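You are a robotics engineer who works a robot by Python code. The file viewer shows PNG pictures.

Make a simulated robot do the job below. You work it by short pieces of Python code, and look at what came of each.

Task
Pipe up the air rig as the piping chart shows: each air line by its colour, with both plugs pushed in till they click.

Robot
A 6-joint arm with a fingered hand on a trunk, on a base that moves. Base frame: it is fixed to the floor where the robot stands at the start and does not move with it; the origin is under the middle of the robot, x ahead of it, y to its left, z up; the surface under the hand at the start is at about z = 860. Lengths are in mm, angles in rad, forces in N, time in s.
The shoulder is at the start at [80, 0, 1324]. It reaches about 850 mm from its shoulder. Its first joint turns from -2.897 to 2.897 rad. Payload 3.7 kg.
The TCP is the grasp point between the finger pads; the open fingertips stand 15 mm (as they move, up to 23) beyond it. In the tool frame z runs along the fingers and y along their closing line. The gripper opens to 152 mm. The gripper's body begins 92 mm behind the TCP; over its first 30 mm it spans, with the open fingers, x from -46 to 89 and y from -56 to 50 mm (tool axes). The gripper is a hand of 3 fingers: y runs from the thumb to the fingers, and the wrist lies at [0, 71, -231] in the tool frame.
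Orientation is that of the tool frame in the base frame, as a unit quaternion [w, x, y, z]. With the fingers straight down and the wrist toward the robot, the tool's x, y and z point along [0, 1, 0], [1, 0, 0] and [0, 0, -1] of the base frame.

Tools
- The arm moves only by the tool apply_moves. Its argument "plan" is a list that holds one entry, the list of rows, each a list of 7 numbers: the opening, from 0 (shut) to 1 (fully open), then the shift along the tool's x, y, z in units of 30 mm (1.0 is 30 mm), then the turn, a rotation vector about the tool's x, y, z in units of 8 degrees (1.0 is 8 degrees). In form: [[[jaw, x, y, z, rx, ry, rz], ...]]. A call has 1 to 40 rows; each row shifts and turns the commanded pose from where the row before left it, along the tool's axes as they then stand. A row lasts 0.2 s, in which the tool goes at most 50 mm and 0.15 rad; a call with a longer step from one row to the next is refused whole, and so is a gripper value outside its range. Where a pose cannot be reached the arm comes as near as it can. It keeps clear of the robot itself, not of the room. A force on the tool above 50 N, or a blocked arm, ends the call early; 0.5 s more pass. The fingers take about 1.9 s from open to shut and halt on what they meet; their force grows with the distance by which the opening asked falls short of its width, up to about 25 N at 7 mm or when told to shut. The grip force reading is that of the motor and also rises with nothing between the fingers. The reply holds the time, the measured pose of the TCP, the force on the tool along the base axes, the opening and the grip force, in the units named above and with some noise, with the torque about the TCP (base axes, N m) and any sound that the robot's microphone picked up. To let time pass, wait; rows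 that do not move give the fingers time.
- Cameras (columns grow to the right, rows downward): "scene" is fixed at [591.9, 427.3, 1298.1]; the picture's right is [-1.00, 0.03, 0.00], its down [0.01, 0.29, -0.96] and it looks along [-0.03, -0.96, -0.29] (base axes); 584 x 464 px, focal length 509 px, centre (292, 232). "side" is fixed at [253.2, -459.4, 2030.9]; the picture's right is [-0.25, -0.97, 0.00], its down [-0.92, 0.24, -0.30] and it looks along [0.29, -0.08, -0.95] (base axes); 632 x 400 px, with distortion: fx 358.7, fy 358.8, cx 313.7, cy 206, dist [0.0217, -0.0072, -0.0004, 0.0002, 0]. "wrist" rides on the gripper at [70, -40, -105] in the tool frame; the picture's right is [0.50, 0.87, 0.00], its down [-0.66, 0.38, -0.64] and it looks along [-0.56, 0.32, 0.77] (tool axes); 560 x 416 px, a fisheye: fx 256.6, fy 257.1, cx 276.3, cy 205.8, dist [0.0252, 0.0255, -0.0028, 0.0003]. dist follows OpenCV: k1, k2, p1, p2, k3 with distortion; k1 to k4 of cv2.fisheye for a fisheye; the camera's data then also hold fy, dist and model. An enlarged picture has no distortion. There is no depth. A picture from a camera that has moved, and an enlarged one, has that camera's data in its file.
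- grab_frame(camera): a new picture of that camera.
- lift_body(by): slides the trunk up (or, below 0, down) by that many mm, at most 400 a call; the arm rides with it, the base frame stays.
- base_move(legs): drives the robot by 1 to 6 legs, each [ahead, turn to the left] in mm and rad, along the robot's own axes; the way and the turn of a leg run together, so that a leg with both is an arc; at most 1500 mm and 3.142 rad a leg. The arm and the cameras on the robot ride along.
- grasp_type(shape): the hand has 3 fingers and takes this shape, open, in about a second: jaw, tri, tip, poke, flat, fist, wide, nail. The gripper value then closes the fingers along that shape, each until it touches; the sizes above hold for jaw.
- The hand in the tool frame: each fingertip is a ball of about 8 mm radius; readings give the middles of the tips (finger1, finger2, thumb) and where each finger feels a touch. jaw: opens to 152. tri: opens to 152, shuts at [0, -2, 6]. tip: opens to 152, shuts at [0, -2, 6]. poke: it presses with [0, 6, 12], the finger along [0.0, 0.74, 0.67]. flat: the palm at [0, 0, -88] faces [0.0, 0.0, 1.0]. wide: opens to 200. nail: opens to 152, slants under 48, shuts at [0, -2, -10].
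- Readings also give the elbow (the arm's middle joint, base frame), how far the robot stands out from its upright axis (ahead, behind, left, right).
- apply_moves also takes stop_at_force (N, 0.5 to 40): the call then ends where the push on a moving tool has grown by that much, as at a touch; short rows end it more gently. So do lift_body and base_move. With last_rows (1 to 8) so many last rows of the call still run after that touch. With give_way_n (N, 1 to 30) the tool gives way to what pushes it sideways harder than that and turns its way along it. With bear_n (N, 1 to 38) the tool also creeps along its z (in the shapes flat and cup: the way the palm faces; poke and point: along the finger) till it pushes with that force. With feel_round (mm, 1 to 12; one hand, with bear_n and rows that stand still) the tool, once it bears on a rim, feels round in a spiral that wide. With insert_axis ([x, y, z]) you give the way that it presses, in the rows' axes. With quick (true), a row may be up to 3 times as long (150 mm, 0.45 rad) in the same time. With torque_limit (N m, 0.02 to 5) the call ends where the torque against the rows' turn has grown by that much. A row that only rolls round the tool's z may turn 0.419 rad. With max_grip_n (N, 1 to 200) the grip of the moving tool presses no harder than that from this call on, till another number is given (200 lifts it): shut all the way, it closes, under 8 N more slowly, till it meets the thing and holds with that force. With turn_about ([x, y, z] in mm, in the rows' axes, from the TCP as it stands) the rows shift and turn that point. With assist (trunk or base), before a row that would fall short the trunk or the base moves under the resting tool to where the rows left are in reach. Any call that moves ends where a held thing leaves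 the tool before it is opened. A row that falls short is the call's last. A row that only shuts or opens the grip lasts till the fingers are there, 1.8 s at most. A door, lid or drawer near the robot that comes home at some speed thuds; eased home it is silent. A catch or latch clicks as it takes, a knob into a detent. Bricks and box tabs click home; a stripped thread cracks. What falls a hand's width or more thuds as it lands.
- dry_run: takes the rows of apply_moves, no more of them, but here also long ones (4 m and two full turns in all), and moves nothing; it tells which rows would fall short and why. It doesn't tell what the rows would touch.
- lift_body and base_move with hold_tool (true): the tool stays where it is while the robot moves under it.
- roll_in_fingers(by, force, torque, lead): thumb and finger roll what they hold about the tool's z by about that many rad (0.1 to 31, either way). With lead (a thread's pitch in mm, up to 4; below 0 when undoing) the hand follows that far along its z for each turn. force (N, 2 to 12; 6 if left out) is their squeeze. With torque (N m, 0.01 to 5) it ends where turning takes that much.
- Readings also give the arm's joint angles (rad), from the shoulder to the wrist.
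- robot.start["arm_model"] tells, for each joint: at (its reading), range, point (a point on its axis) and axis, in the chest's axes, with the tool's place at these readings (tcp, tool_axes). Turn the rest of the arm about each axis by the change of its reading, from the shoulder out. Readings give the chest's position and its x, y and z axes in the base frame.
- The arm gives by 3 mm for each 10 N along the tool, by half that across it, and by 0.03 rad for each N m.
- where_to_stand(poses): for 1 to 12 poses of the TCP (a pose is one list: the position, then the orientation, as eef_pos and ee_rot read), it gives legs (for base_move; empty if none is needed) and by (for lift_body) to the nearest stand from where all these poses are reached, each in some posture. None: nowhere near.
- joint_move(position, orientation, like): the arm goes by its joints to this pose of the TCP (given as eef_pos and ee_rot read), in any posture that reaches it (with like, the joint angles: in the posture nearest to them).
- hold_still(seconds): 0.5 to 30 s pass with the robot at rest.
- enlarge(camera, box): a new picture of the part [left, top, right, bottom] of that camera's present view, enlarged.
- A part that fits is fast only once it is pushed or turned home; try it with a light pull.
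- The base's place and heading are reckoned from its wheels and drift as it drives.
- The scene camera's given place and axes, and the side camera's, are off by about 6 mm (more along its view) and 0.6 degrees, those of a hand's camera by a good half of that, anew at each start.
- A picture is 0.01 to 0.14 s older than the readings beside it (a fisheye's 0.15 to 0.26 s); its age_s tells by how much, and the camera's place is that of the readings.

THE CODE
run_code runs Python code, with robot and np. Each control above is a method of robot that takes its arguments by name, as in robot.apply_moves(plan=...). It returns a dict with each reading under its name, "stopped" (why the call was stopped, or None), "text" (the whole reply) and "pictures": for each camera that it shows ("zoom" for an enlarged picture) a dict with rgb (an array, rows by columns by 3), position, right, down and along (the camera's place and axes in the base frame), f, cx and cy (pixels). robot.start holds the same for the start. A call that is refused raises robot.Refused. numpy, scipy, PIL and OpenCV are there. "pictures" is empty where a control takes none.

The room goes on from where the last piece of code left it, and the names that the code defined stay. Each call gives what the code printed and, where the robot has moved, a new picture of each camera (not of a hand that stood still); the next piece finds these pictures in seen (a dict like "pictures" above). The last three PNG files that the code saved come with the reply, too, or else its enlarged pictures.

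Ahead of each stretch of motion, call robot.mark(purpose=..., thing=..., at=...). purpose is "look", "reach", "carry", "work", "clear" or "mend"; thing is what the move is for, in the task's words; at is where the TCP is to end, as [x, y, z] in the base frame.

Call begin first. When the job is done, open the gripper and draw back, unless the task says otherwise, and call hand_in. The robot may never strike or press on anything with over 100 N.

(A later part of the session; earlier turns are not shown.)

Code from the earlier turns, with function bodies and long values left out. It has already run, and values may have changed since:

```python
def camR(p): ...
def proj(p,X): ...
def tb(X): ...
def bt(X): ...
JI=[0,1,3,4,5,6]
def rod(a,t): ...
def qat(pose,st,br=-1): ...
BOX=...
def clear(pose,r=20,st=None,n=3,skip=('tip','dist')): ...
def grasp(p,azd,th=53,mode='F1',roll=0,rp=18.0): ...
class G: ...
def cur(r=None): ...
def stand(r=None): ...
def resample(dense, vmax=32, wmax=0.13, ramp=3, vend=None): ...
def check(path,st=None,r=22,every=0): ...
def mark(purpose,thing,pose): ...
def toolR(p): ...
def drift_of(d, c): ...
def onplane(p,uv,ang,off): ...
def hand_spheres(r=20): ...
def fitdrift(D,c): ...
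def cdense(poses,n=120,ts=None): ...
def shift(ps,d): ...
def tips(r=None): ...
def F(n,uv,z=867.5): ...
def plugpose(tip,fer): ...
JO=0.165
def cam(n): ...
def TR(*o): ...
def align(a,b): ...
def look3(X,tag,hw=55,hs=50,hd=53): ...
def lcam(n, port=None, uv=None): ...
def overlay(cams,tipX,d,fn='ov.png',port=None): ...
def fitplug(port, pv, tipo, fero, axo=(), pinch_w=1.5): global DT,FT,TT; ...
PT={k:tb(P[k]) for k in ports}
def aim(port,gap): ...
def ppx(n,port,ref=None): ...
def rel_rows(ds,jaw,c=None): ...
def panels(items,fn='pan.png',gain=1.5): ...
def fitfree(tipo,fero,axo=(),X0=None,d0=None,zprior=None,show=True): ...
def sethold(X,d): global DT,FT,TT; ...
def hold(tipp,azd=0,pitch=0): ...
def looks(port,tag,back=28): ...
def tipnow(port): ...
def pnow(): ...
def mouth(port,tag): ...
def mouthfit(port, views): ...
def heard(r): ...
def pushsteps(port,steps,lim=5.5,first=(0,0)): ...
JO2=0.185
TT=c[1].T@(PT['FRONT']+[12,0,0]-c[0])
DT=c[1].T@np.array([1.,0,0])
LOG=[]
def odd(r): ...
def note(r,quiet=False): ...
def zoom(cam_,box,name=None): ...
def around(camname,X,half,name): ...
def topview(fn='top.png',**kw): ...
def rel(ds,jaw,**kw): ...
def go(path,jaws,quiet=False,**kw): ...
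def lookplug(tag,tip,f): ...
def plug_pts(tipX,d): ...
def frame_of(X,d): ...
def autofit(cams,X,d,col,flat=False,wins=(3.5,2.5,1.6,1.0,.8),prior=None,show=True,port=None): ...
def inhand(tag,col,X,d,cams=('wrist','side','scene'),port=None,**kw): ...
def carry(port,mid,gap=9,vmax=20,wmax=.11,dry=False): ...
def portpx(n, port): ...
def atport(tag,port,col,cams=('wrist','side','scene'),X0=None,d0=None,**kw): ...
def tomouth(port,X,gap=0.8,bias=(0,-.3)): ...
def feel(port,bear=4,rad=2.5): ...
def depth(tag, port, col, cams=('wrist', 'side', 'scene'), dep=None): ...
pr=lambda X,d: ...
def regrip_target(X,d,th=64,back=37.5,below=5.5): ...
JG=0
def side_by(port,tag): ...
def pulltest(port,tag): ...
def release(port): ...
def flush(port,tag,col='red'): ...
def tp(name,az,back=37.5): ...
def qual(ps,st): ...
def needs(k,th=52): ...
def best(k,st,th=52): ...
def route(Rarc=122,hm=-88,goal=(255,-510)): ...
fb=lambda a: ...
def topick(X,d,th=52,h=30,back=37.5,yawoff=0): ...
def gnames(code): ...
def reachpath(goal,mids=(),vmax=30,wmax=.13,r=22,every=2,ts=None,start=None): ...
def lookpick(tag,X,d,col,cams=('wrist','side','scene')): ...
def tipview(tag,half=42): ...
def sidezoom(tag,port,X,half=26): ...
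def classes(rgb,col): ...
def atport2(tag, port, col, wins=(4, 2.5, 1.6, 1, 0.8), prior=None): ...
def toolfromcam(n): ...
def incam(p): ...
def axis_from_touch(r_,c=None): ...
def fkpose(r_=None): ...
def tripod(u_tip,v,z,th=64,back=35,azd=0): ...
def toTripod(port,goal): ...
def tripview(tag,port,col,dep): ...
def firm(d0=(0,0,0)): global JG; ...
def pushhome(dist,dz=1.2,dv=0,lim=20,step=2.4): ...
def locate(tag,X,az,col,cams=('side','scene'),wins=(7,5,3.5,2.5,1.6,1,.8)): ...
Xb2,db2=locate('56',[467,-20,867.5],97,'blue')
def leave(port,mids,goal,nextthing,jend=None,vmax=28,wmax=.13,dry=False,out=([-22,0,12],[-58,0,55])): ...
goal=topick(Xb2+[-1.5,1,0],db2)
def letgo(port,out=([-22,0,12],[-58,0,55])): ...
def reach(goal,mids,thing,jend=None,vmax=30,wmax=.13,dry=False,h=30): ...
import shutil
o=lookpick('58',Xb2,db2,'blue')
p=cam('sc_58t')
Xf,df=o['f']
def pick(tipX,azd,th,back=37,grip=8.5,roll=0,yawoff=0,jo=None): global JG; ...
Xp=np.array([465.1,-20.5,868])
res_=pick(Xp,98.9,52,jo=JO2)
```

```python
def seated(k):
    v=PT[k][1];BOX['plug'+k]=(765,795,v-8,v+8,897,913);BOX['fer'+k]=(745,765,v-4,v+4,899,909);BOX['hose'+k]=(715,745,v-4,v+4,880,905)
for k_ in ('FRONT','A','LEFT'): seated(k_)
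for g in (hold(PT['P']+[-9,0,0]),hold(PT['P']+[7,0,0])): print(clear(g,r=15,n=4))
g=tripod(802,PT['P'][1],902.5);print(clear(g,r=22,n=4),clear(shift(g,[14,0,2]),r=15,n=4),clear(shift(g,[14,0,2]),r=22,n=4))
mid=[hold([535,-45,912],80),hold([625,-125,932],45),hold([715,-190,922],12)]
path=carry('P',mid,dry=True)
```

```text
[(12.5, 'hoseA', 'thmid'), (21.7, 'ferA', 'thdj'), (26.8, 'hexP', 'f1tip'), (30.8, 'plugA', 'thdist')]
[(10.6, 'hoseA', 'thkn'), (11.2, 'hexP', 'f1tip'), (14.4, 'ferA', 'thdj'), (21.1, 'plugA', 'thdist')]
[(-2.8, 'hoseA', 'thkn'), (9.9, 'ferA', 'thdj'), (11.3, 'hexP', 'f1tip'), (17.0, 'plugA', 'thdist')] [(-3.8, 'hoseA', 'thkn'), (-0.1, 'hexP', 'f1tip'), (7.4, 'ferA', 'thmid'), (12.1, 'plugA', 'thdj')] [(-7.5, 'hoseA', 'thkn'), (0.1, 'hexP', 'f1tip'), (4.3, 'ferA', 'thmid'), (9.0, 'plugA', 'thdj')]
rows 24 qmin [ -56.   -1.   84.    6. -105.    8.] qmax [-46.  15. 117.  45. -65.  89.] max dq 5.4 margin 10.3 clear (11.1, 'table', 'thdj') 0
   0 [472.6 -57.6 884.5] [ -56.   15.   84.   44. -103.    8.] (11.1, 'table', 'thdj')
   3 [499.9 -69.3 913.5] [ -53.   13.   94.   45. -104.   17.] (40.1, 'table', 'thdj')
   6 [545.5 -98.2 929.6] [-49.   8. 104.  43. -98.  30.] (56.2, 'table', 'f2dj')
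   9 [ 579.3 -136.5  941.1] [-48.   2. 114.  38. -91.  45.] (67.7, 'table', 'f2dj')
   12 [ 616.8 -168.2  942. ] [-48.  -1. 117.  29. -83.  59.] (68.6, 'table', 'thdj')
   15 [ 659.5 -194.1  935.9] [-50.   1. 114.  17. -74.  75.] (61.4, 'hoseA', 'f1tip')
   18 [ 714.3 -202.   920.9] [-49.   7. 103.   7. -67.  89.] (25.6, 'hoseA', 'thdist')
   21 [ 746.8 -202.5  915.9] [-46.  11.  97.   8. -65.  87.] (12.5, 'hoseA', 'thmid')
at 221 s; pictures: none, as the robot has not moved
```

```python
r=carry('P',mid)
X,d=atport('60','P','blue');G.wshift=G.cs['w60_']['position']-cam('w60_')['position'];print(tb(G.wshift))
sidezoom('60','P',X)
```

```text
rows 24 qmin [ -56.   -1.   84.    6. -105.    8.] qmax [-46.  15. 117.  45. -65.  89.] max dq 5.4 margin 10.3 clear (11.1, 'table', 'thdj') 0
t 226.1 tcp [ 746.9 -200.6  914.2] F [ 0.1 -0.  -0.6] w 17.5 gf 3.7 q [-46.  11.  96.   8. -65.  87.] touch [None, [-11.9, 3.4, 6.4], [-4.2, -10.9, 6.9]]
[[10.2, 6.6, 4.1], [-14.8, 8.6, 5.7], [-0.7, -16.4, 6.0]] lag [ 0.1  1.9 -1.7]
w60_ port px [347.3 181.6] score 0.79 shift mm [-1.2 -2.6]
sd_60 port px [330.2 157.4] score 0.08 shift mm [-0.3  0.2]
sc_60 port px [223.  223.9] score 0.46 shift mm [-0.2  0.4]
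fit tip [ 784.9 -204.2  903.8] rel [-10.4  -1.9  -1.2] yaw,pitch [0.5 1.5] n [('w60_', 42), ('sd_60', 12), ('sc_60', 44)] med 0.32
theta eff 50.4 pinch behind tip 38.7 pinch off axis [-0.1  3.4  1. ]
[-0.9 -2.6  0.8]
port [320.7 185.9] tip [320.8 224. ] px/mm 3.656245902427214 (396, 632, 3)
at 226 s; pictures: scene, wrist, side, ov.png, sz.png
```

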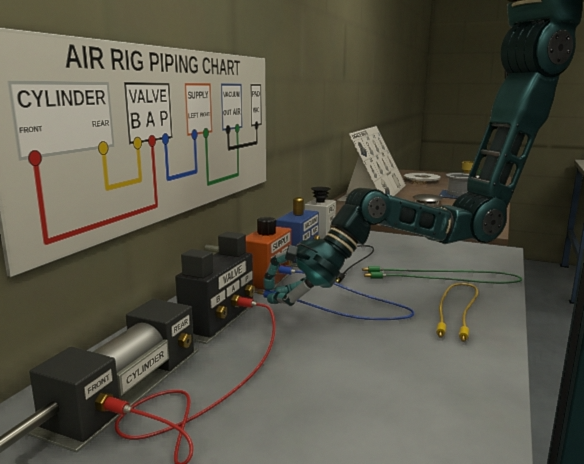

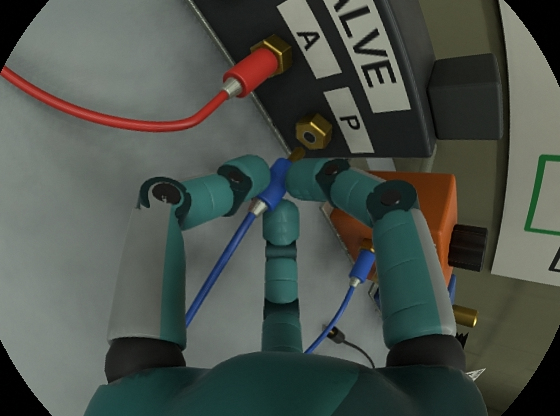

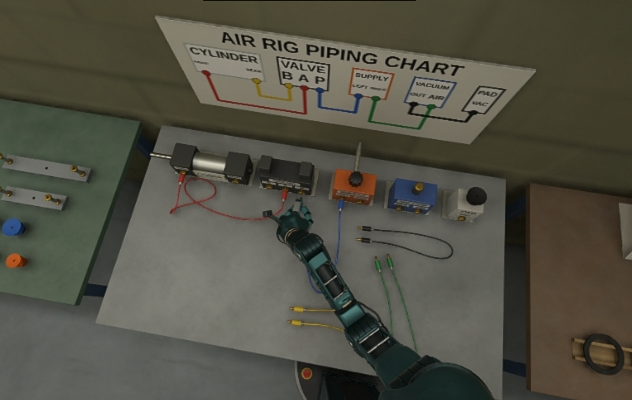

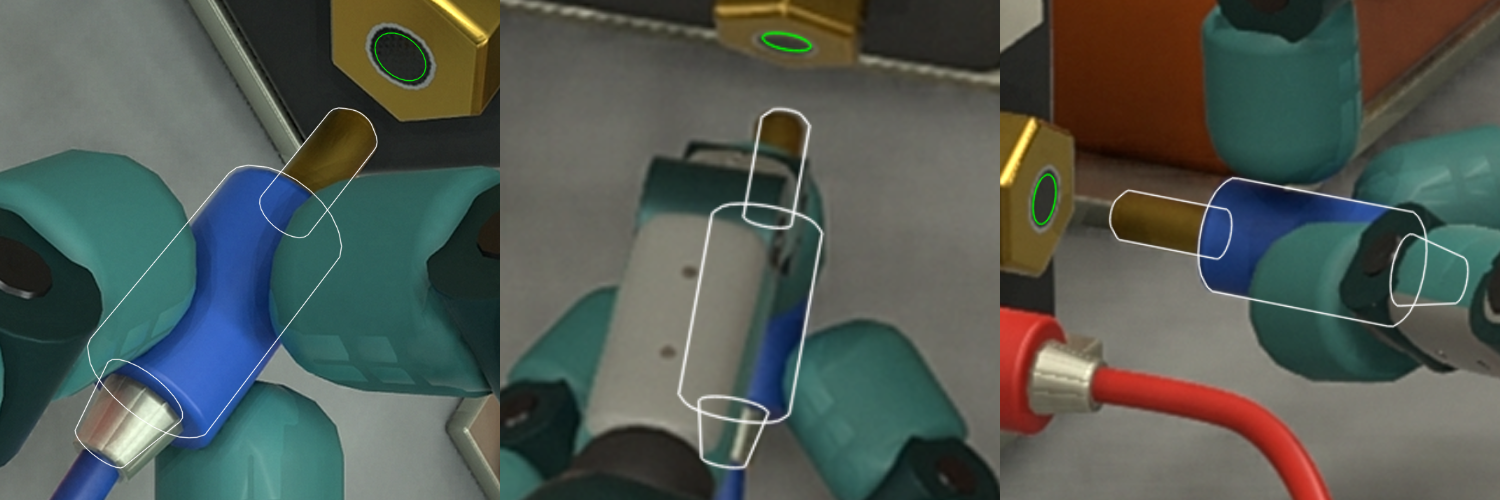

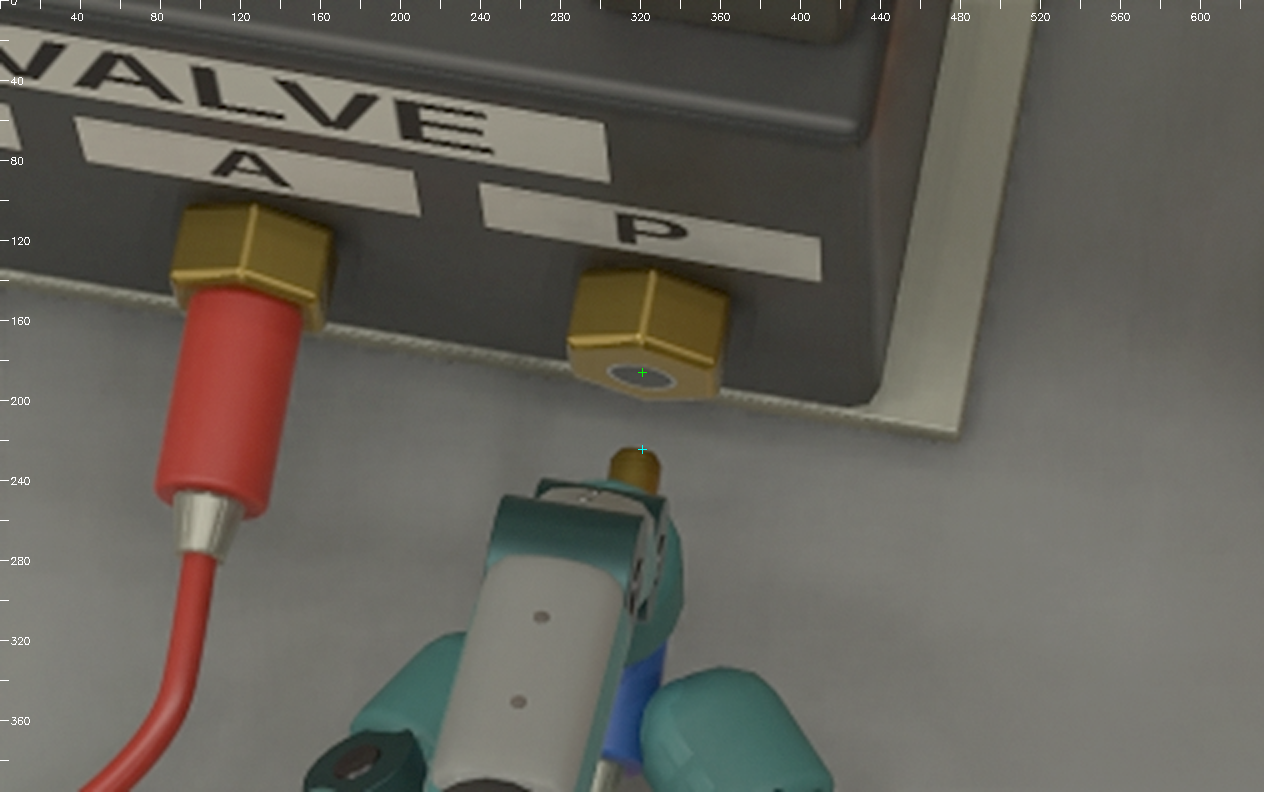

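```python
def refine(tag,port,col,X,d,portuv,vrel=None):
    cs=dict(G.cs);cs.pop('sd_'+tag,None);n='sd_%sz'%tag;cs[n]=lcam(n,port,portuv)
    G.fshift={'side':cs[n]['position']-cam(n)['position'],'scene':(cs['sc_'+tag]['position']-cam('sc_'+tag)['position']) if 'sc_'+tag in cs else np.zeros(3)}
    pr=None if vrel is None else (lambda X,d:np.full(8,(X[1]-PT[port][1]-vrel)/.3))
    X,d=autofit(cs,X,d,col,port=port,wins=(2,1.4,1,.8),prior=pr);sethold(X,d);return X,d
X,d=refine('60','P','blue',X+[0,.7,.4],d,(320.8,188),-1.1)
r=tomouth('P',X,gap=1.4,bias=(0,0))
def atmouth(tag,port,col):
    c=cur();X=c[0]+c[1]@TT;d=c[1]@DT;cs={}
    n='w%s_'%tag;around('wrist',PT[port]+[-22,0,0],70,n);uv,s_,o_=portpx(n,port);print('port score',round(s_,2),o_)
    cs[n]=lcam(n,port,tuple(uv));ws=cs[n]['position']-cam(n)['position'];print('wshift',tb(ws),'before',tb(G.wshift))
    if s_>.25: G.wshift=ws
    else: cs[n]=dict(cam(n));cs[n]['position']=cs[n]['position']+G.wshift
    for c_,pre,half in (('side','sd_%s',26),('scene','sc_%s',49)):
        n=pre%tag;around(c_,PT[port]+[-6 if c_=='side' else -22,0,0],half,n);p=dict(cam(n));p['position']=p['position']+G.fshift[c_];cs[n]=p
    G.cs=cs;X,d=autofit(cs,PT[port]+[-1.2,0,0],np.array([1.,0,0]),col,port=port,wins=(3,2,1.4,1,.8));sethold(X,d);return X,d
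X,d=atmouth('61','P','blue')
```

```text
fit tip [ 784.9 -203.6  904.2] rel [-10.5  -1.3  -0.8] yaw,pitch [3.1 2.7] n [('w60_', 43), ('sc_60', 42), ('sd_60z', 21)] med 0.42
theta eff 49.2 pinch behind tip 38.5 pinch off axis [-0.3  4.5  1.4]
t 227.4 tcp [ 756.9 -196.7  917.4] F [ 0.5  1.1 -0.7] w 17.9 gf 3.7 q [-46.  15.  94.   7. -67.  91.] touch [None, [-11.1, 2.1, 6.1], [-3.8, -11.2, 6.3]]
tip [-1.2  0.9  0.6] [ 0.4 -0. ]
port score 0.43 [-0.1 -2.1]
wshift [-1.3 -1.6  0. ] before [-0.9 -2.6  0.8]
fit tip [ 793.3 -203.8  905. ] rel [-2.  -1.5  0. ] yaw,pitch [-1.7 -0.6] n [('w61_', 45), ('sd_61', 5), ('sc_61', 27)] med 0.31
theta eff 49.9 pinch behind tip 37.8 pinch off axis [0.2 5.4 1.6]
at 227 s; pictures: scene, wrist, side, ov.png
```

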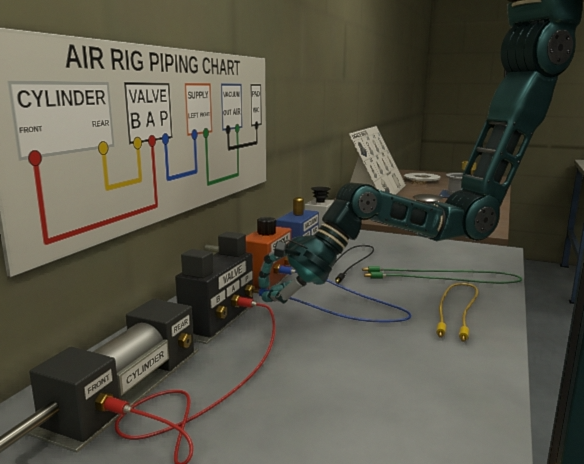

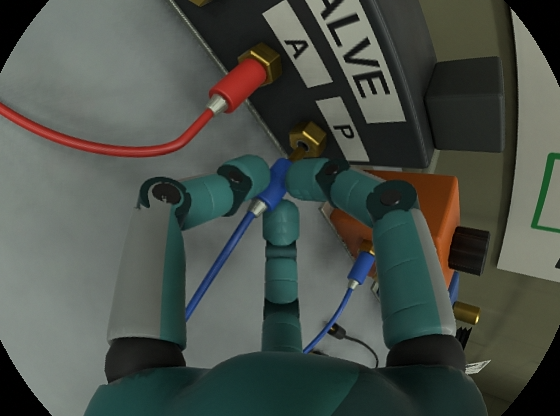

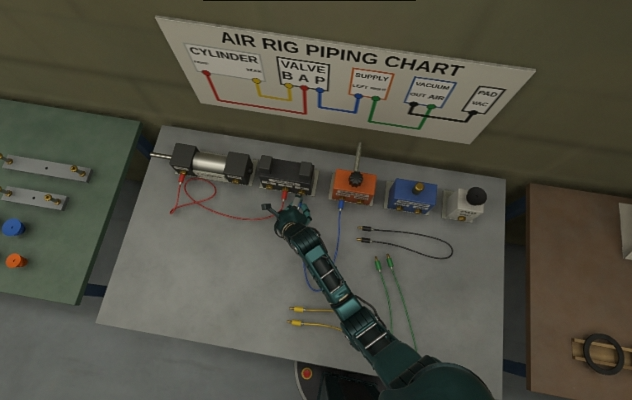

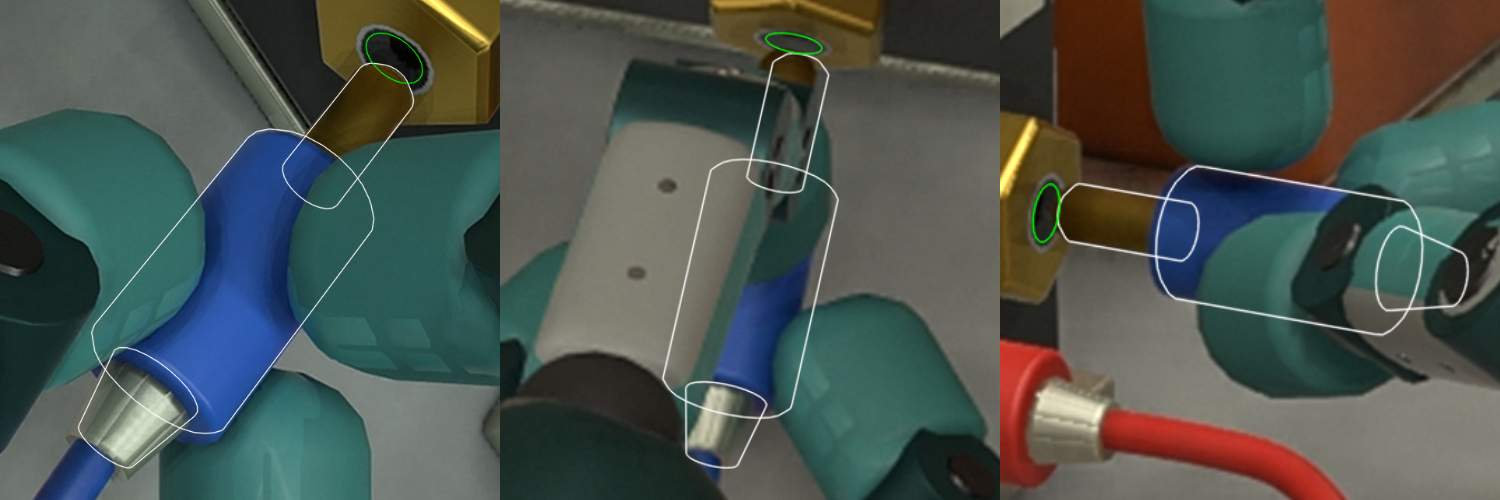

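```python
X=PT['P']+[-1.8,.1,.4];sethold(X,np.array([1.,0,0]))
r=rel([[.8,0,-.3],[2.2,0,-.3],[3.8,0,-.3],[5.3,0,-.3],[5.3,0,-.3],[5.3,0,-.3]],JG);print(r['fingertips'],tipnow('P'))
R_free=r;Fu=-tb(r['mean force'])[0]
if Fu<2.0:
    r=rel([[1.8,0,0],[3.6,0,0],[5.4,0,0],[5.4,0,0],[5.4,0,0]],JG);print(r['fingertips'],tipnow('P'))
X,d=tripview('62','P','blue',6.5 if Fu<2 else 1)
```

```text
theta eff 49.2 pinch behind tip 37.8 pinch off axis [0.  5.  1.6]
t 229.1 tcp [ 762.4 -198.5  918.4] F [-0.7 -0.3 -0.4] w 17.9 gf 3.6 q [-45.  15.  92.   8. -67.  90.] touch [None, [-11.0, 2.1, 6.1], [-3.8, -10.4, 6.4]]
[[10.2, 6.6, 4.1], [-14.8, 8.6, 5.7], [-0.7, -16.4, 6.0]] [ 3.7 -1.7  1.4]
t 230.6 tcp [ 766.  -196.2  918.3] F [-4.1  0.3  0.1] w 17.4 gf 8.4 q [-45.  16.  92.   8. -67.  89.] touch [[2.3, 1.8, 10.6], [-11.0, 2.7, 6.0], [-3.6, -11.0, 5.4]]
[[4.6, 2.8, 0.6], [-13.8, 7.8, 4.7], [-0.2, -15.5, 4.8]] [7.2 0.6 1.3]
fit tip [ 800.7 -203.   905.1] rel [ 5.4 -0.7  0.1] yaw,pitch [-0.2  1.1] n [('w62_', 34), ('sc_62', 16), ('sd_62', 10)] med 0.4
at 231 s; pictures: scene, wrist, side, ov.png
```

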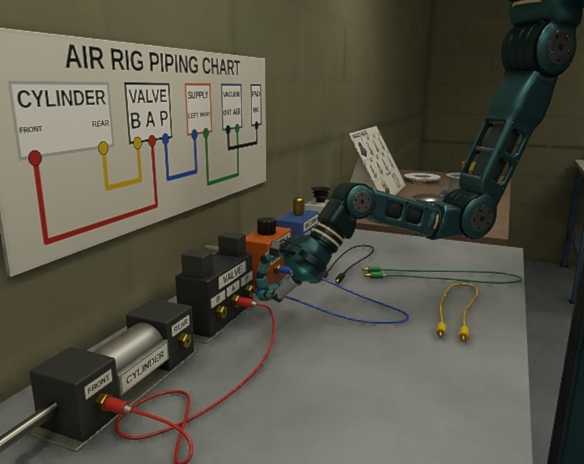

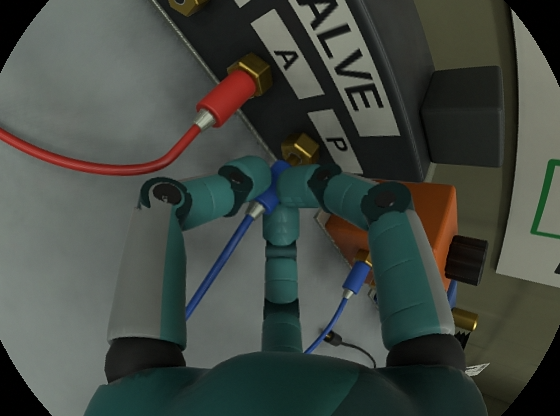

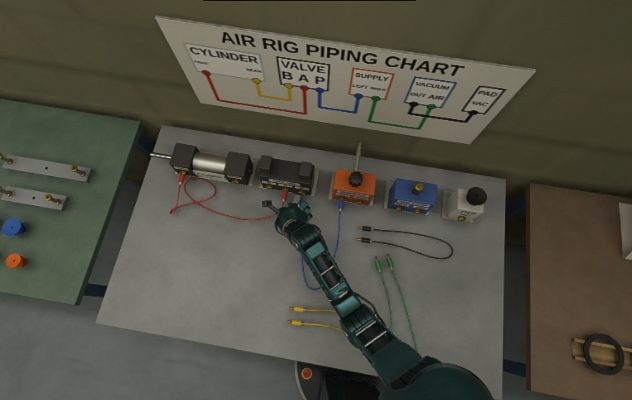

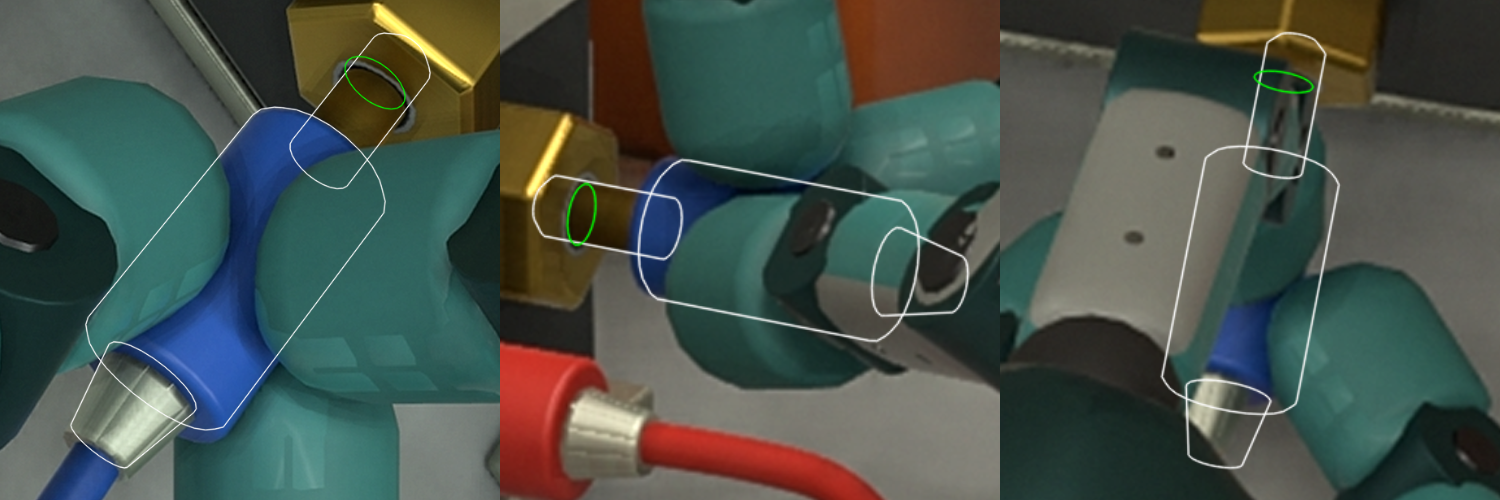

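```python
def tripod(u_tip,v,z,th=64,back=35,azd=0,roll=0):
    R=rod(np.array([1.,0,0]),np.radians(roll))@grasp([0,0,0],azd,th)[1];return np.array([u_tip-back,v,z])-R@np.array([0,0,6.5]),R
def dline(pose,pts,r,rad=3):
    Sx,nm=hand_spheres(r);c=Sx[:,:3]@pose[1].T+pose[0];pts=np.array(pts,float);t=np.linspace(0,1,12)[:,None];Q=np.vstack([a+(b-a)*t for a,b in zip(pts[:-1],pts[1:])])
    D=np.linalg.norm(c[:,None]-Q[None],axis=2).min(1)-Sx[:,3]-rad;i=D.argmin();return round(float(D[i]),1),nm[i]
redA=[(765,-146.8,905),(745,-146.5,903),(730,-145,897),(717,-138,884),(704,-122,871),(693,-80,863)]
A0=np.mean([axis_from_touch(r_,fkpose(r_))[0] for r_ in LOG[-3:-1]],axis=0);print(A0,[axis_from_touch(r_,fkpose(r_))[0] for r_ in LOG[-3:]])
hoseA=BOX.pop('hoseA')
for th,az,ro in ((64,0,0),(61,0,0),(64,0,12),(62,0,12),(64,6,0),(62,5,10),(64,0,20)):
    g=tripod(802,PT['P'][1],902.5,th,35,az,ro);g2=shift(g,[14,0,2])
    print(th,az,ro,dline(g,redA,22),dline(g2,redA,15),dline(g2,redA,22),clear(g,r=22,n=2),round(qual(g,stand())))
```

```text
[ 759.4 -198.1  904.3] [array([ 756.6, -197.6,  904.5]), array([ 762.2, -198.7,  904.1]), array([ 764.1, -196.4,  905.8])]
64 0 0 (6.1, 'thmid') (3.3, 'thkn') (0.2, 'thkn') [(9.9, 'ferA', 'thdj'), (11.3, 'hexP', 'f1tip')] 33
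61 0 0 (6.5, 'thmid') (4.8, 'thkn') (1.8, 'thkn') [(9.8, 'ferA', 'thdj'), (10.2, 'hexP', 'f1tip')] 34
64 0 12 (8.5, 'thmid') (9.5, 'thkn') (5.7, 'thmid') [(8.9, 'ferA', 'thdj'), (11.2, 'hexP', 'f1tip')] 24
62 0 12 (9.5, 'thmid') (10.7, 'thmid') (6.6, 'thmid') [(9.1, 'ferA', 'thdj'), (10.5, 'hexP', 'f1tip')] 27
64 6 0 (12.1, 'thmid') (10.3, 'thkn') (7.6, 'thkn') [(11.4, 'hexP', 'f1tip'), (13.9, 'ferA', 'thdj')] 32
62 5 10 (12.7, 'thdj') (14.0, 'thmid') (9.9, 'thmid') [(10.6, 'hexP', 'f1tip'), (12.5, 'ferA', 'thdj')] 30
64 0 20 (10.5, 'thdj') (12.8, 'thmid') (9.1, 'thmid') [(9.1, 'ferA', 'thdj'), (11.1, 'hexP', 'f1tip')] 17
at 231 s; pictures: none, as the robot has not moved
```

```python
goal=tripod(PT['P'][0]+1+5.5,-198,A0[2]-2.2,63,35,2,12)
r=toTripod('P',goal)
X,d=tripview('63','P','blue',5.5);print(tips())
```

```text
t 232.3 tcp [ 761.9 -199.8  905.1] F [ 1.4  0.1 -0.3] w 29.0 gf 0.0 q [-44.   5.  91.  15. -37.  78.] touch None
err [ 0.5 -0.9 -0.3]
fit tip [ 800.8 -202.   905.4] rel [5.5 0.3 0.5] yaw,pitch [-0.3  5.2] n [('w63_', 53), ('sc_63', 60), ('sd_63', 32)] med 0.34
[[ 777.  -202.5  921.7]
 [ 763.7 -215.5  889. ]
 [ 761.7 -178.3  896.2]]
at 232 s; pictures: scene, wrist, side, ov.png
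```

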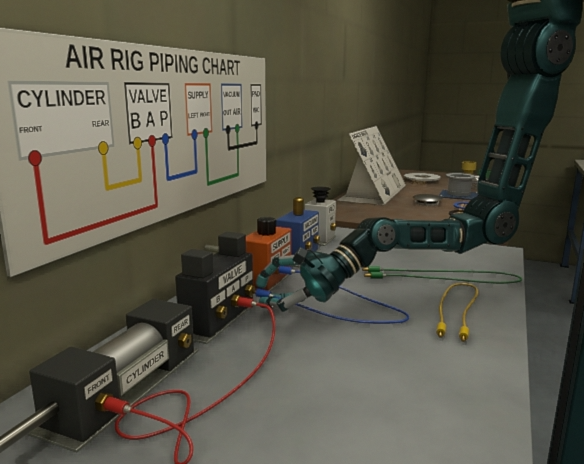

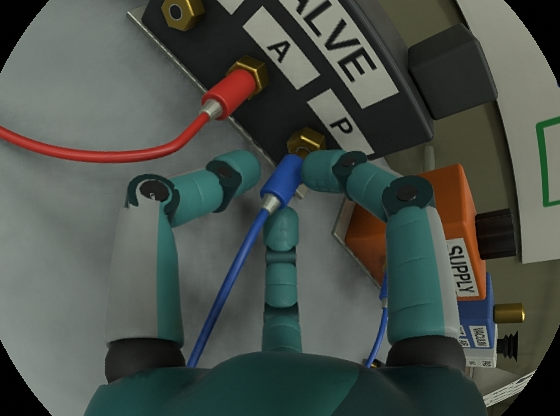

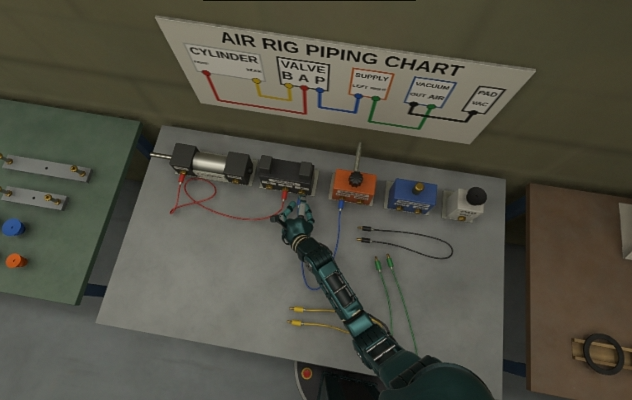

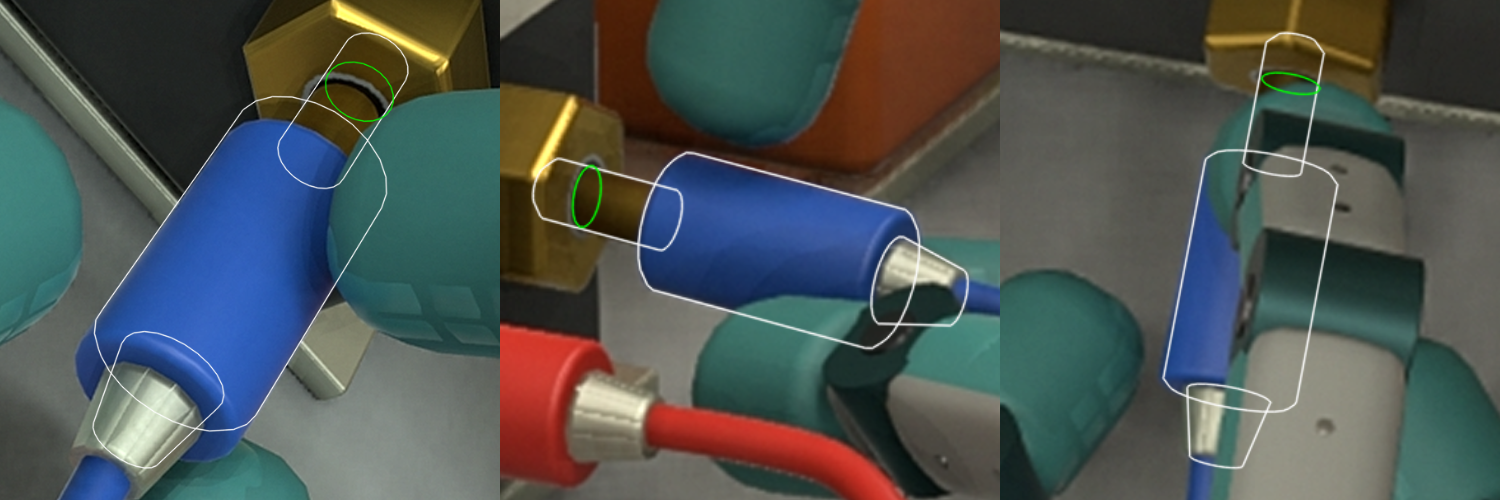

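```python
r=firm((-.7,0,0))
if all(r['touch']):
    r=pushhome(24.5,dz=1.8,lim=21)
flush('P','64')
```

```text
t 233.8 tcp [ 760.7 -201.1  907.4] F [ 0.1 -0.3  1.9] w 12.5 gf 19.5 q [-44.   5.  91.  15. -37.  78.] touch [[10.5, 4.9, 12.3], [-8.2, 3.4, 4.7], [-1.1, -9.5, 4.6]]
[[13.5, 8.1, 5.8], [-10.8, 7.1, 6.5], [0.1, -15.5, 5.6]]
t 236.5 tcp [ 771.8 -200.4  907.5] F [-4.5  0.7  4. ] w 12.5 gf 19.0 q [-43.   7.  89.  17. -37.  76.] touch [[9.8, 4.9, 11.9], [-7.0, 2.9, 5.4], [-1.3, -10.2, 4.5]]
  >> ['heard: snap', "stopped in row 11: the force on the tool changed by as much as was asked; the commanded pose now lies on the row's line, as far along as the tool got"]
heard snap [[12.5, 7.4, 6.1], [-11.1, 6.0, 4.8], [-0.3, -14.7, 6.4]]
at 237 s; pictures: scene, wrist, side, ov.png
```

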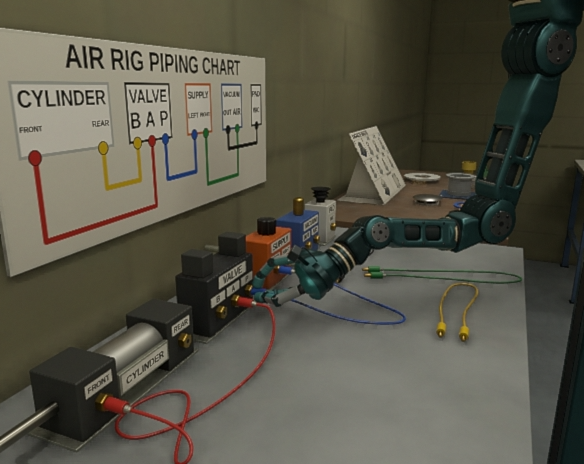

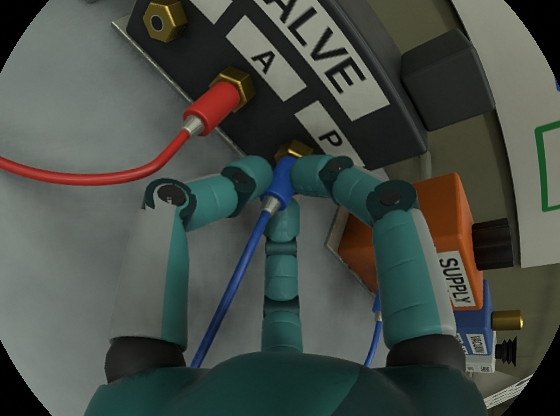

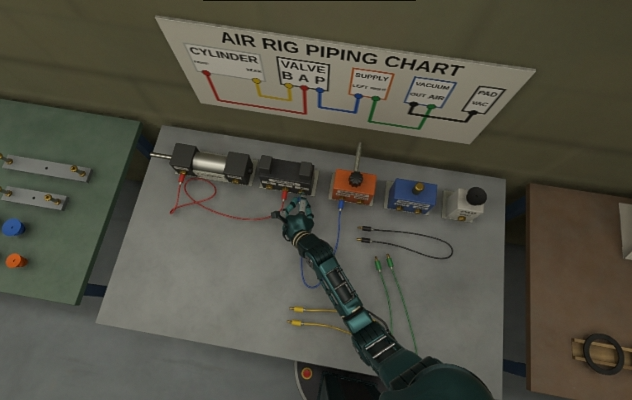

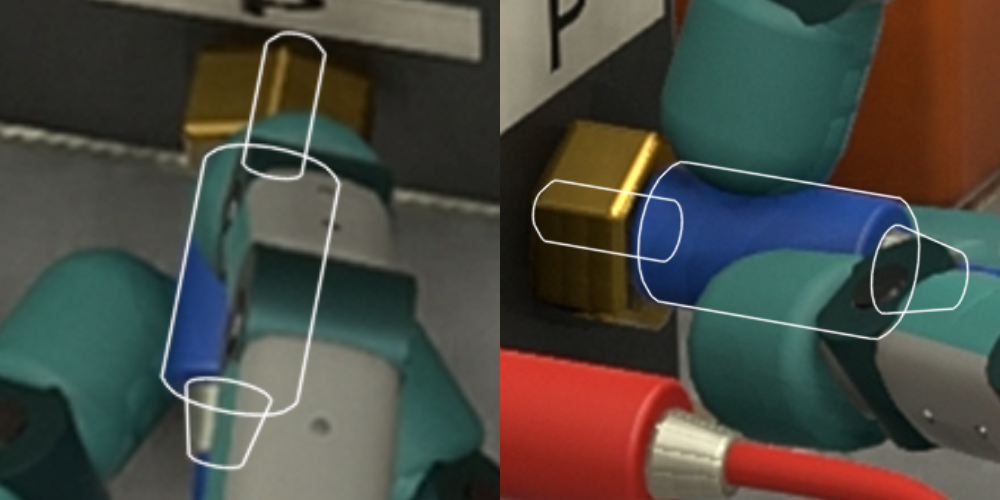

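```python
Fp=pulltest('P','65')
letgo('P');flush('P','65');shutil.copy('ov.png','fl.png');seated('P');BOX['hoseA']=(715,745,-146,-136,880,905)
Xy2,dy2=locate('66',[393.8,-230.1,867.5],91,'yellow');Xy1,dy1=locate('66',[433.5,-229.5,867.5],91,'yellow')
st=stand()
for z in (1400,1420,1435,1450,1465,1478): 
    g=topick(Xy1,dy1);print(z,[None if qat(p,st[:3]+(z,)) is None else np.degrees(qat(p,st[:3]+(z,))[JI]).round(0).astype(int).tolist() for p in [g,shift(g,[0,0,-30])]+needs('B')+[tripod(815,PT['B'][1],905,62,35,0,-12)]])
topview(u0=250)
```

```text
t 237.6 tcp [ 771.6 -201.6  908.2] F [5.1 0.8 1.8] w 12.6 gf 18.6 q [-43.   6.  90.  16. -37.  77.] touch [[9.1, 5.2, 11.0], [-6.7, 2.6, 4.5], [-0.4, -10.7, 5.2]]
pull 5.1
t 239.4 tcp [ 715.1 -200.8  963. ] F [-0.5 -0.4  0.3] w 28.8 gf 0.0 q [-50.   1. 109.   5. -50.  90.] touch None
fit tip [ 393.6 -229.3  868. ]  yaw,pitch [91.5  0. ] n [('sd_66', 78), ('sc_66', 33)] med 0.37
fit tip [ 432.8 -228.8  868. ]  yaw,pitch [93.5  0. ] n [('sd_66', 70), ('sc_66', 39)] med 0.33
1400 [[-30, -17, 118, 43, -118, -6], [-30, -17, 111, 41, -113, -11], [-56, 27, 65, -1, -48, 99], [-57, 28, 53, -18, -29, 106], [-59, 34, 47, -19, -42, 104]]
1420 [[-30, -17, 113, 42, -115, -9], [-30, -16, 107, 40, -110, -14], [-56, 27, 60, -1, -44, 99], [-57, 30, 44, -23, -23, 111], [-59, 36, 37, -22, -35, 108]]
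1435 [[-30, -17, 110, 41, -112, -12], [-30, -16, 103, 39, -107, -16], [-56, 28, 55, -1, -40, 99], [-57, 32, 36, -29, -18, 118], [-59, 40, 26, -27, -28, 114]]
1450 [[-30, -16, 107, 40, -110, -14], [-30, -15, 99, 39, -105, -18], [-56, 29, 50, -1, -35, 99], [-57, 38, 21, -53, -11, 143], None]
1465 [[-30, -16, 103, 39, -107, -16], [-30, -15, 95, 38, -102, -20], [-56, 31, 43, -1, -31, 99], None, None]
1478 [[-30, -16, 100, 39, -105, -18], [-30, -14, 92, 38, -100, -22], [-56, 33, 36, -1, -26, 99], None, None]
at 239 s; pictures: scene, wrist, side, fl.png, ov.png, top.png
```

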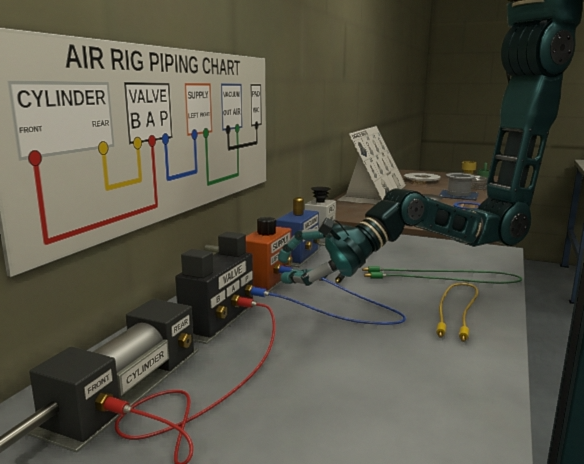

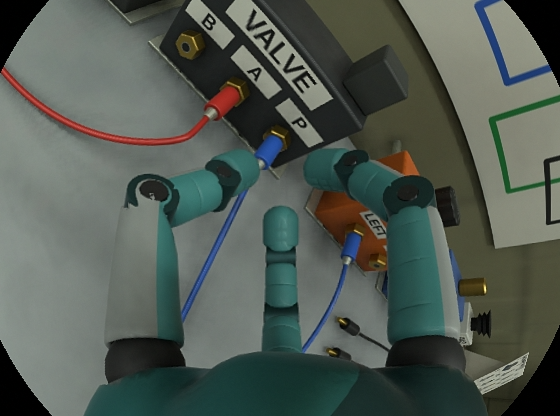

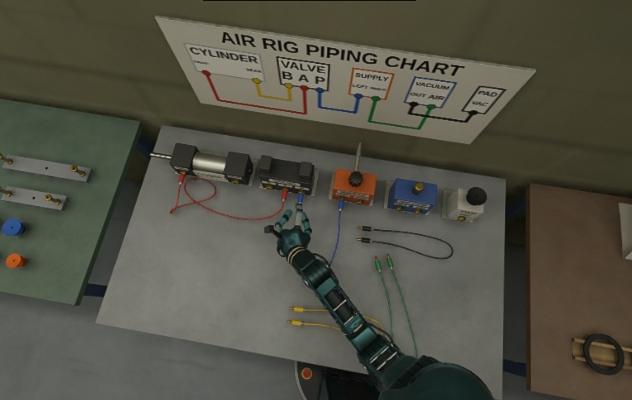

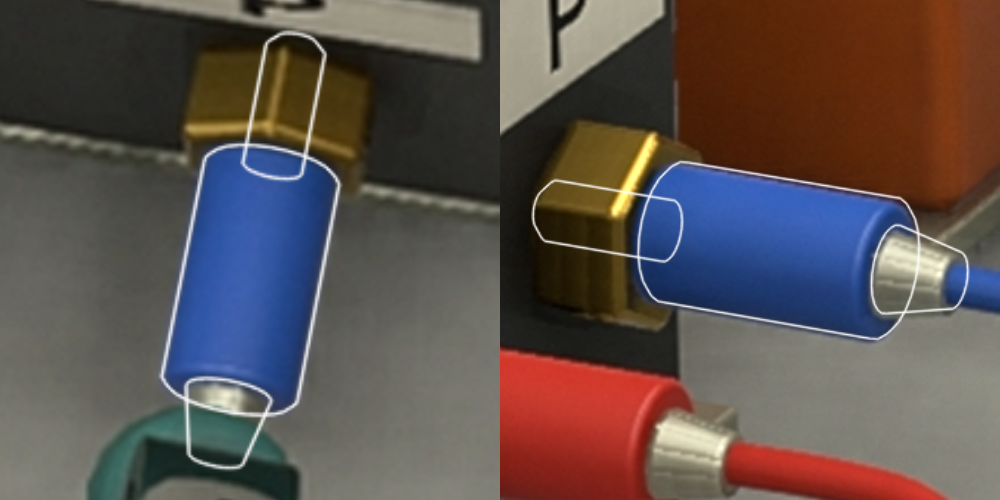

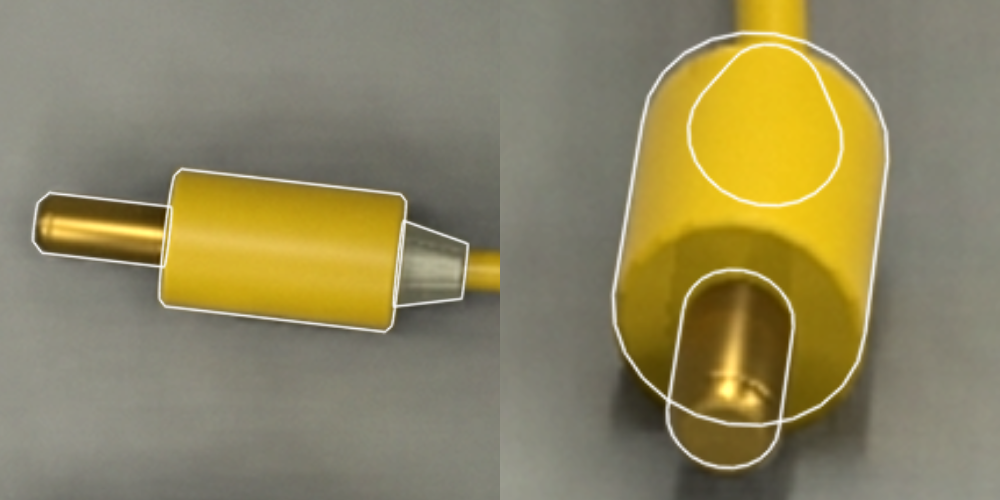

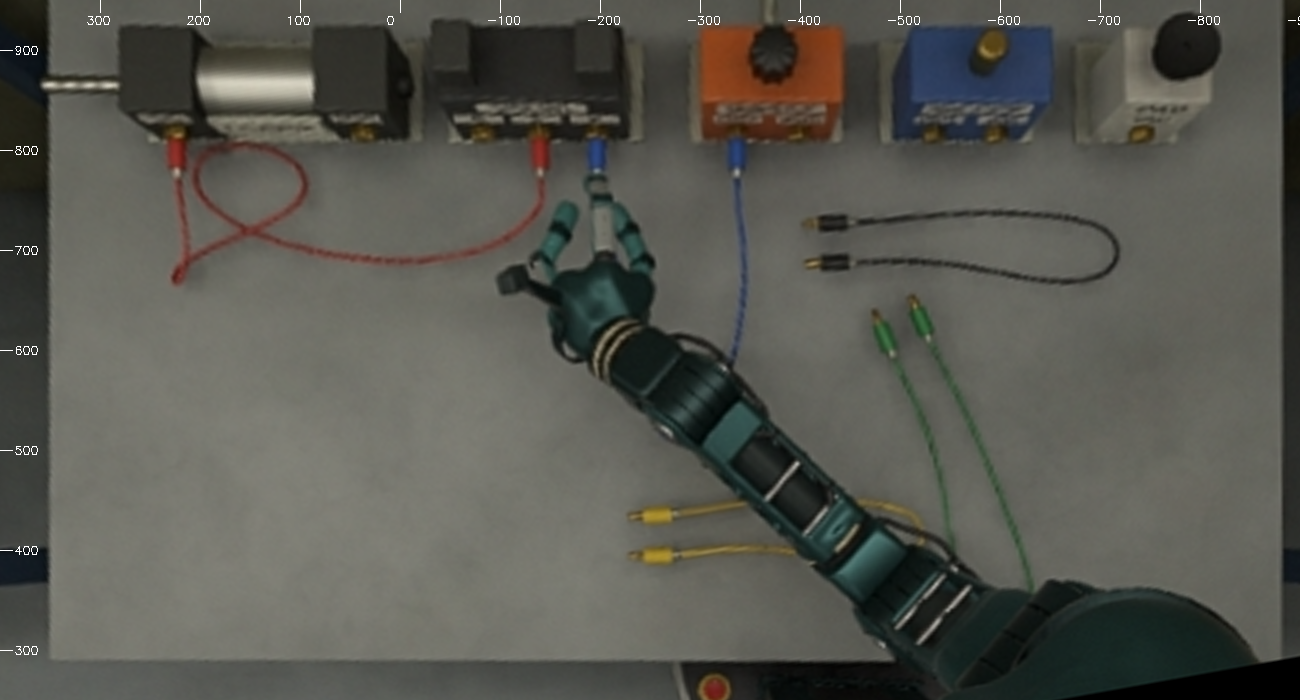

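```python
st=stand()[:3]+(1431,);c=shift(fkpose(),[0,0,62])
goal=topick(Xy1,dy1,h=24)
pth=resample(cdense([c,grasp([560,-240,965],48,57),goal]),vmax=30,wmax=.13,ramp=2);check(pth,st,every=2)
GP=shift(goal,[0,0,-24]);TT_,DT_=TT,DT
TT=GP[1].T@(Xy1-GP[0]);DT=GP[1].T@dy1
via=[GP,shift(GP,[0,0,14]),hold([490,-195,905],75),hold([600,-135,935],42),hold([715,-96,925],10),hold(PT['B']+[-25,0,1]),hold(PT['B']+[-9,0,0])]
check(resample(cdense(via),vmax=20,wmax=.11),st,r=15,every=3)
for th,az,ro in ((64,0,0),(62,0,-12),(62,-4,-10),(62,-6,0),(60,-6,-8),(62,0,-20)):
    g=tripod(802,PT['B'][1],902.5,th,35,az,ro);g2=shift(g,[14,0,2]);g3=shift(g,[25,0,2])
    print(th,az,ro,dline(g,redA,22),dline(g2,redA,15),dline(g2,redA,22),clear(g2,r=22,n=3)[1:],None if qat(g3,st) is None else np.degrees(qat(g3,st)[JI]).round(0))
print(dline(hold(PT['B']+[-9,0,0]),redA,16),dline(hold(PT['B']+[7,0,0]),redA,16))
```

```text
rows 15 qmin [ -50.  -19.  110.    8. -112.  -12.] qmax [-29.  -1. 123.  45. -51.  86.] max dq 9.1 margin 3.1 clear (27.9, 'table', 'thdj') 14
   0 [ 705.5 -203.7 1022.8] [-50.  -1. 111.   8. -51.  86.] (94.5, 'sol2', 'f1tip')
   2 [ 663.7 -214.7 1012.2] [-47.  -8. 117.  20. -58.  70.] (98.5, 'hoseP', 'f2tip')
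   4 [ 618.6 -226.1  998.2] [-43. -13. 122.  31. -67.  52.] (99.0, 'table', 'f1tip')
   6 [ 575.1 -236.6  982.1] [-38. -17. 123.  39. -79.  37.] (99.0, 'table', 'f1tip')
   8 [ 533.4 -246.   963.8] [-33. -19. 122.  44. -90.  22.] (86.5, 'table', 'thdj')
   10 [ 493.8 -254.5  942.5] [ -30.  -19.  119.   45. -101.    9.] (65.8, 'table', 'thdj')
   12 [ 456.5 -262.   918.7] [ -29.  -18.  114.   43. -109.   -4.] (42.7, 'table', 'thdj')
   14 [ 435.1 -266.   903.3] [ -30.  -17.  110.   40. -112.  -12.] (27.9, 'table', 'thdj')
rows 23 qmin [ -60.  -17.   57.   -2. -110.  -15.] qmax [-30.  28. 114.  44. -41. 101.] max dq 7.6 margin 4.5 clear (7.2, 'hoseA', 'f2mid') 22
   0 [ 435.1 -266.   884.8] [ -30.  -16.  105.   40. -109.  -15.] (11.5, 'table', 'thdj')
   3 [ 461.3 -245.8  909.7] [ -33.  -17.  111.   43. -104.   -0.] (36.4, 'table', 'f2dj')
   6 [ 504.6 -211.5  927.3] [-41. -15. 113.  43. -90.  21.] (53.9, 'table', 'thdj')
   9 [ 548.2 -176.8  943.3] [-49. -10. 112.  36. -78.  42.] (70.0, 'table', 'thdj')
   12 [ 596.2 -144.4  945.6] [-56.  -2. 105.  25. -67.  62.] (72.3, 'table', 'thdj')
   15 [ 646.1 -115.2  941. ] [-60.   8.  92.  11. -58.  81.] (62.4, 'hoseA', 'f2tip')
   18 [699.6 -96.9 929.6] [-60.  19.  75.   1. -50.  97.] (25.3, 'hoseA', 'f2tip')
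   21 [743.8 -91.7 916.6] [-57.  27.  59.  -1. -42. 100.] (8.0, 'hoseA', 'f2dj')
64 0 0 (-0.1, 'f2mid') (0.0, 'f2kn') (-2.8, 'f2kn') [(0.1, 'hexB', 'f1tip'), (4.1, 'ferA', 'f2mid')] [-56.  33.  36. -20. -19. 110.]
62 0 -12 (6.3, 'f2mid') (9.0, 'f2kn') (4.9, 'f2mid') [(-0.9, 'hexB', 'f1tip'), (4.5, 'ferA', 'f2mid')] None
62 -4 -10 (7.9, 'f2mid') (10.5, 'f2kn') (6.8, 'f2mid') [(-0.7, 'hexB', 'f1tip'), (8.4, 'ferA', 'f2mid')] None
62 -6 0 (5.3, 'f2mid') (6.9, 'f2kn') (4.1, 'f2kn') [(-0.6, 'hexB', 'f1tip'), (10.2, 'valve', 'f1tip')] [-57.  39.  26. -36. -20. 131.]
60 -6 -8 (9.5, 'f2mid') (12.5, 'f2kn') (8.5, 'f2mid') [(-1.3, 'hexB', 'f1tip'), (9.5, 'valve', 'f1tip')] None
62 0 -20 (9.4, 'f2dj') (12.8, 'f2mid') (9.2, 'f2mid') [(2.4, 'hoseA', 'f2mid'), (6.9, 'ferA', 'f2mid')] None
(16.3, 'f2dj') (14.7, 'f2dj')
at 239 s; pictures: none, as the robot has not moved
```

```python
G.thing='yellow air line';goal=topick(Xy1,dy1,h=28)
mark('reach','yellow air line plug',shift(goal,[0,0,-28]))
r=note(robot.lift_body(by=78));print(stand());G.cmd=None
r=reach(goal,[grasp([560,-240,970],48,57)],'yellow air line',jend=JO,h=28)
o=lookpick('67',Xy1,dy1,'yellow');tipview('67')
def straddle(tag,Xf,df,back=37):
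    p=cam('sc_%st'%tag);T=tips();print('plug raised',proj(p,bt(Xf-back*df+[0,0,T[1:,2].mean()-868]))[0]*1.5,'tips',[proj(p,bt(t))[0]*1.5 for t in T[1:]],'px/mm',np.linalg.norm(np.diff(proj(p,[bt(T[1]),bt(T[1])+camR(p)[:,0]]),axis=0))*1.5)
straddle('67',Xy1,dy1)
```

```text
t 240.9 tcp [ 714.3 -200.2 1040. ] F [-0.8  0.7  0.9] w 28.8 gf 0.0 q [-50.   1. 109.   5. -50.  90.] touch None
(np.float64(250.6434534970692), np.float64(-513.8989438377221), np.float64(-1.800757933003994), np.float64(1447.2))
rows 16 qmin [ -50.  -19.  107.    8. -110.  -14.] qmax [-29.  -1. 121.  44. -51.  86.] max dq 9.4 margin 5.1 clear (31.9, 'table', 'thdj') 14
t 244.3 tcp [ 435.4 -266.9  907.6] F [-0.2  0.1 -0.3] w 24.9 gf 0.0 q [ -30.  -16.  107.   40. -111.  -15.] touch None
err [ 0.3 -1.3  0.2]
fixed: fit tip [ 432.7 -227.9  868. ]  yaw,pitch [93.4  0. ] n [('sd_67', 10), ('sc_67', 45)] med 0.3
wrist: fit tip [ 430.6 -227.8  868. ]  yaw,pitch [95.2 -0. ] n [('w67_', 50)] med 0.05
[[ 433.7 -249.4  920.3]
 [ 454.1 -267.6  896. ]
 [ 417.6 -270.1  895.7]]
plug raised [444.3 382.7] tips [array([351.4, 362.8]), array([534.4, 389.1])] px/mm 4.802589458041723
at 244 s; pictures: scene, wrist, side, ov.png, tips.png
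```

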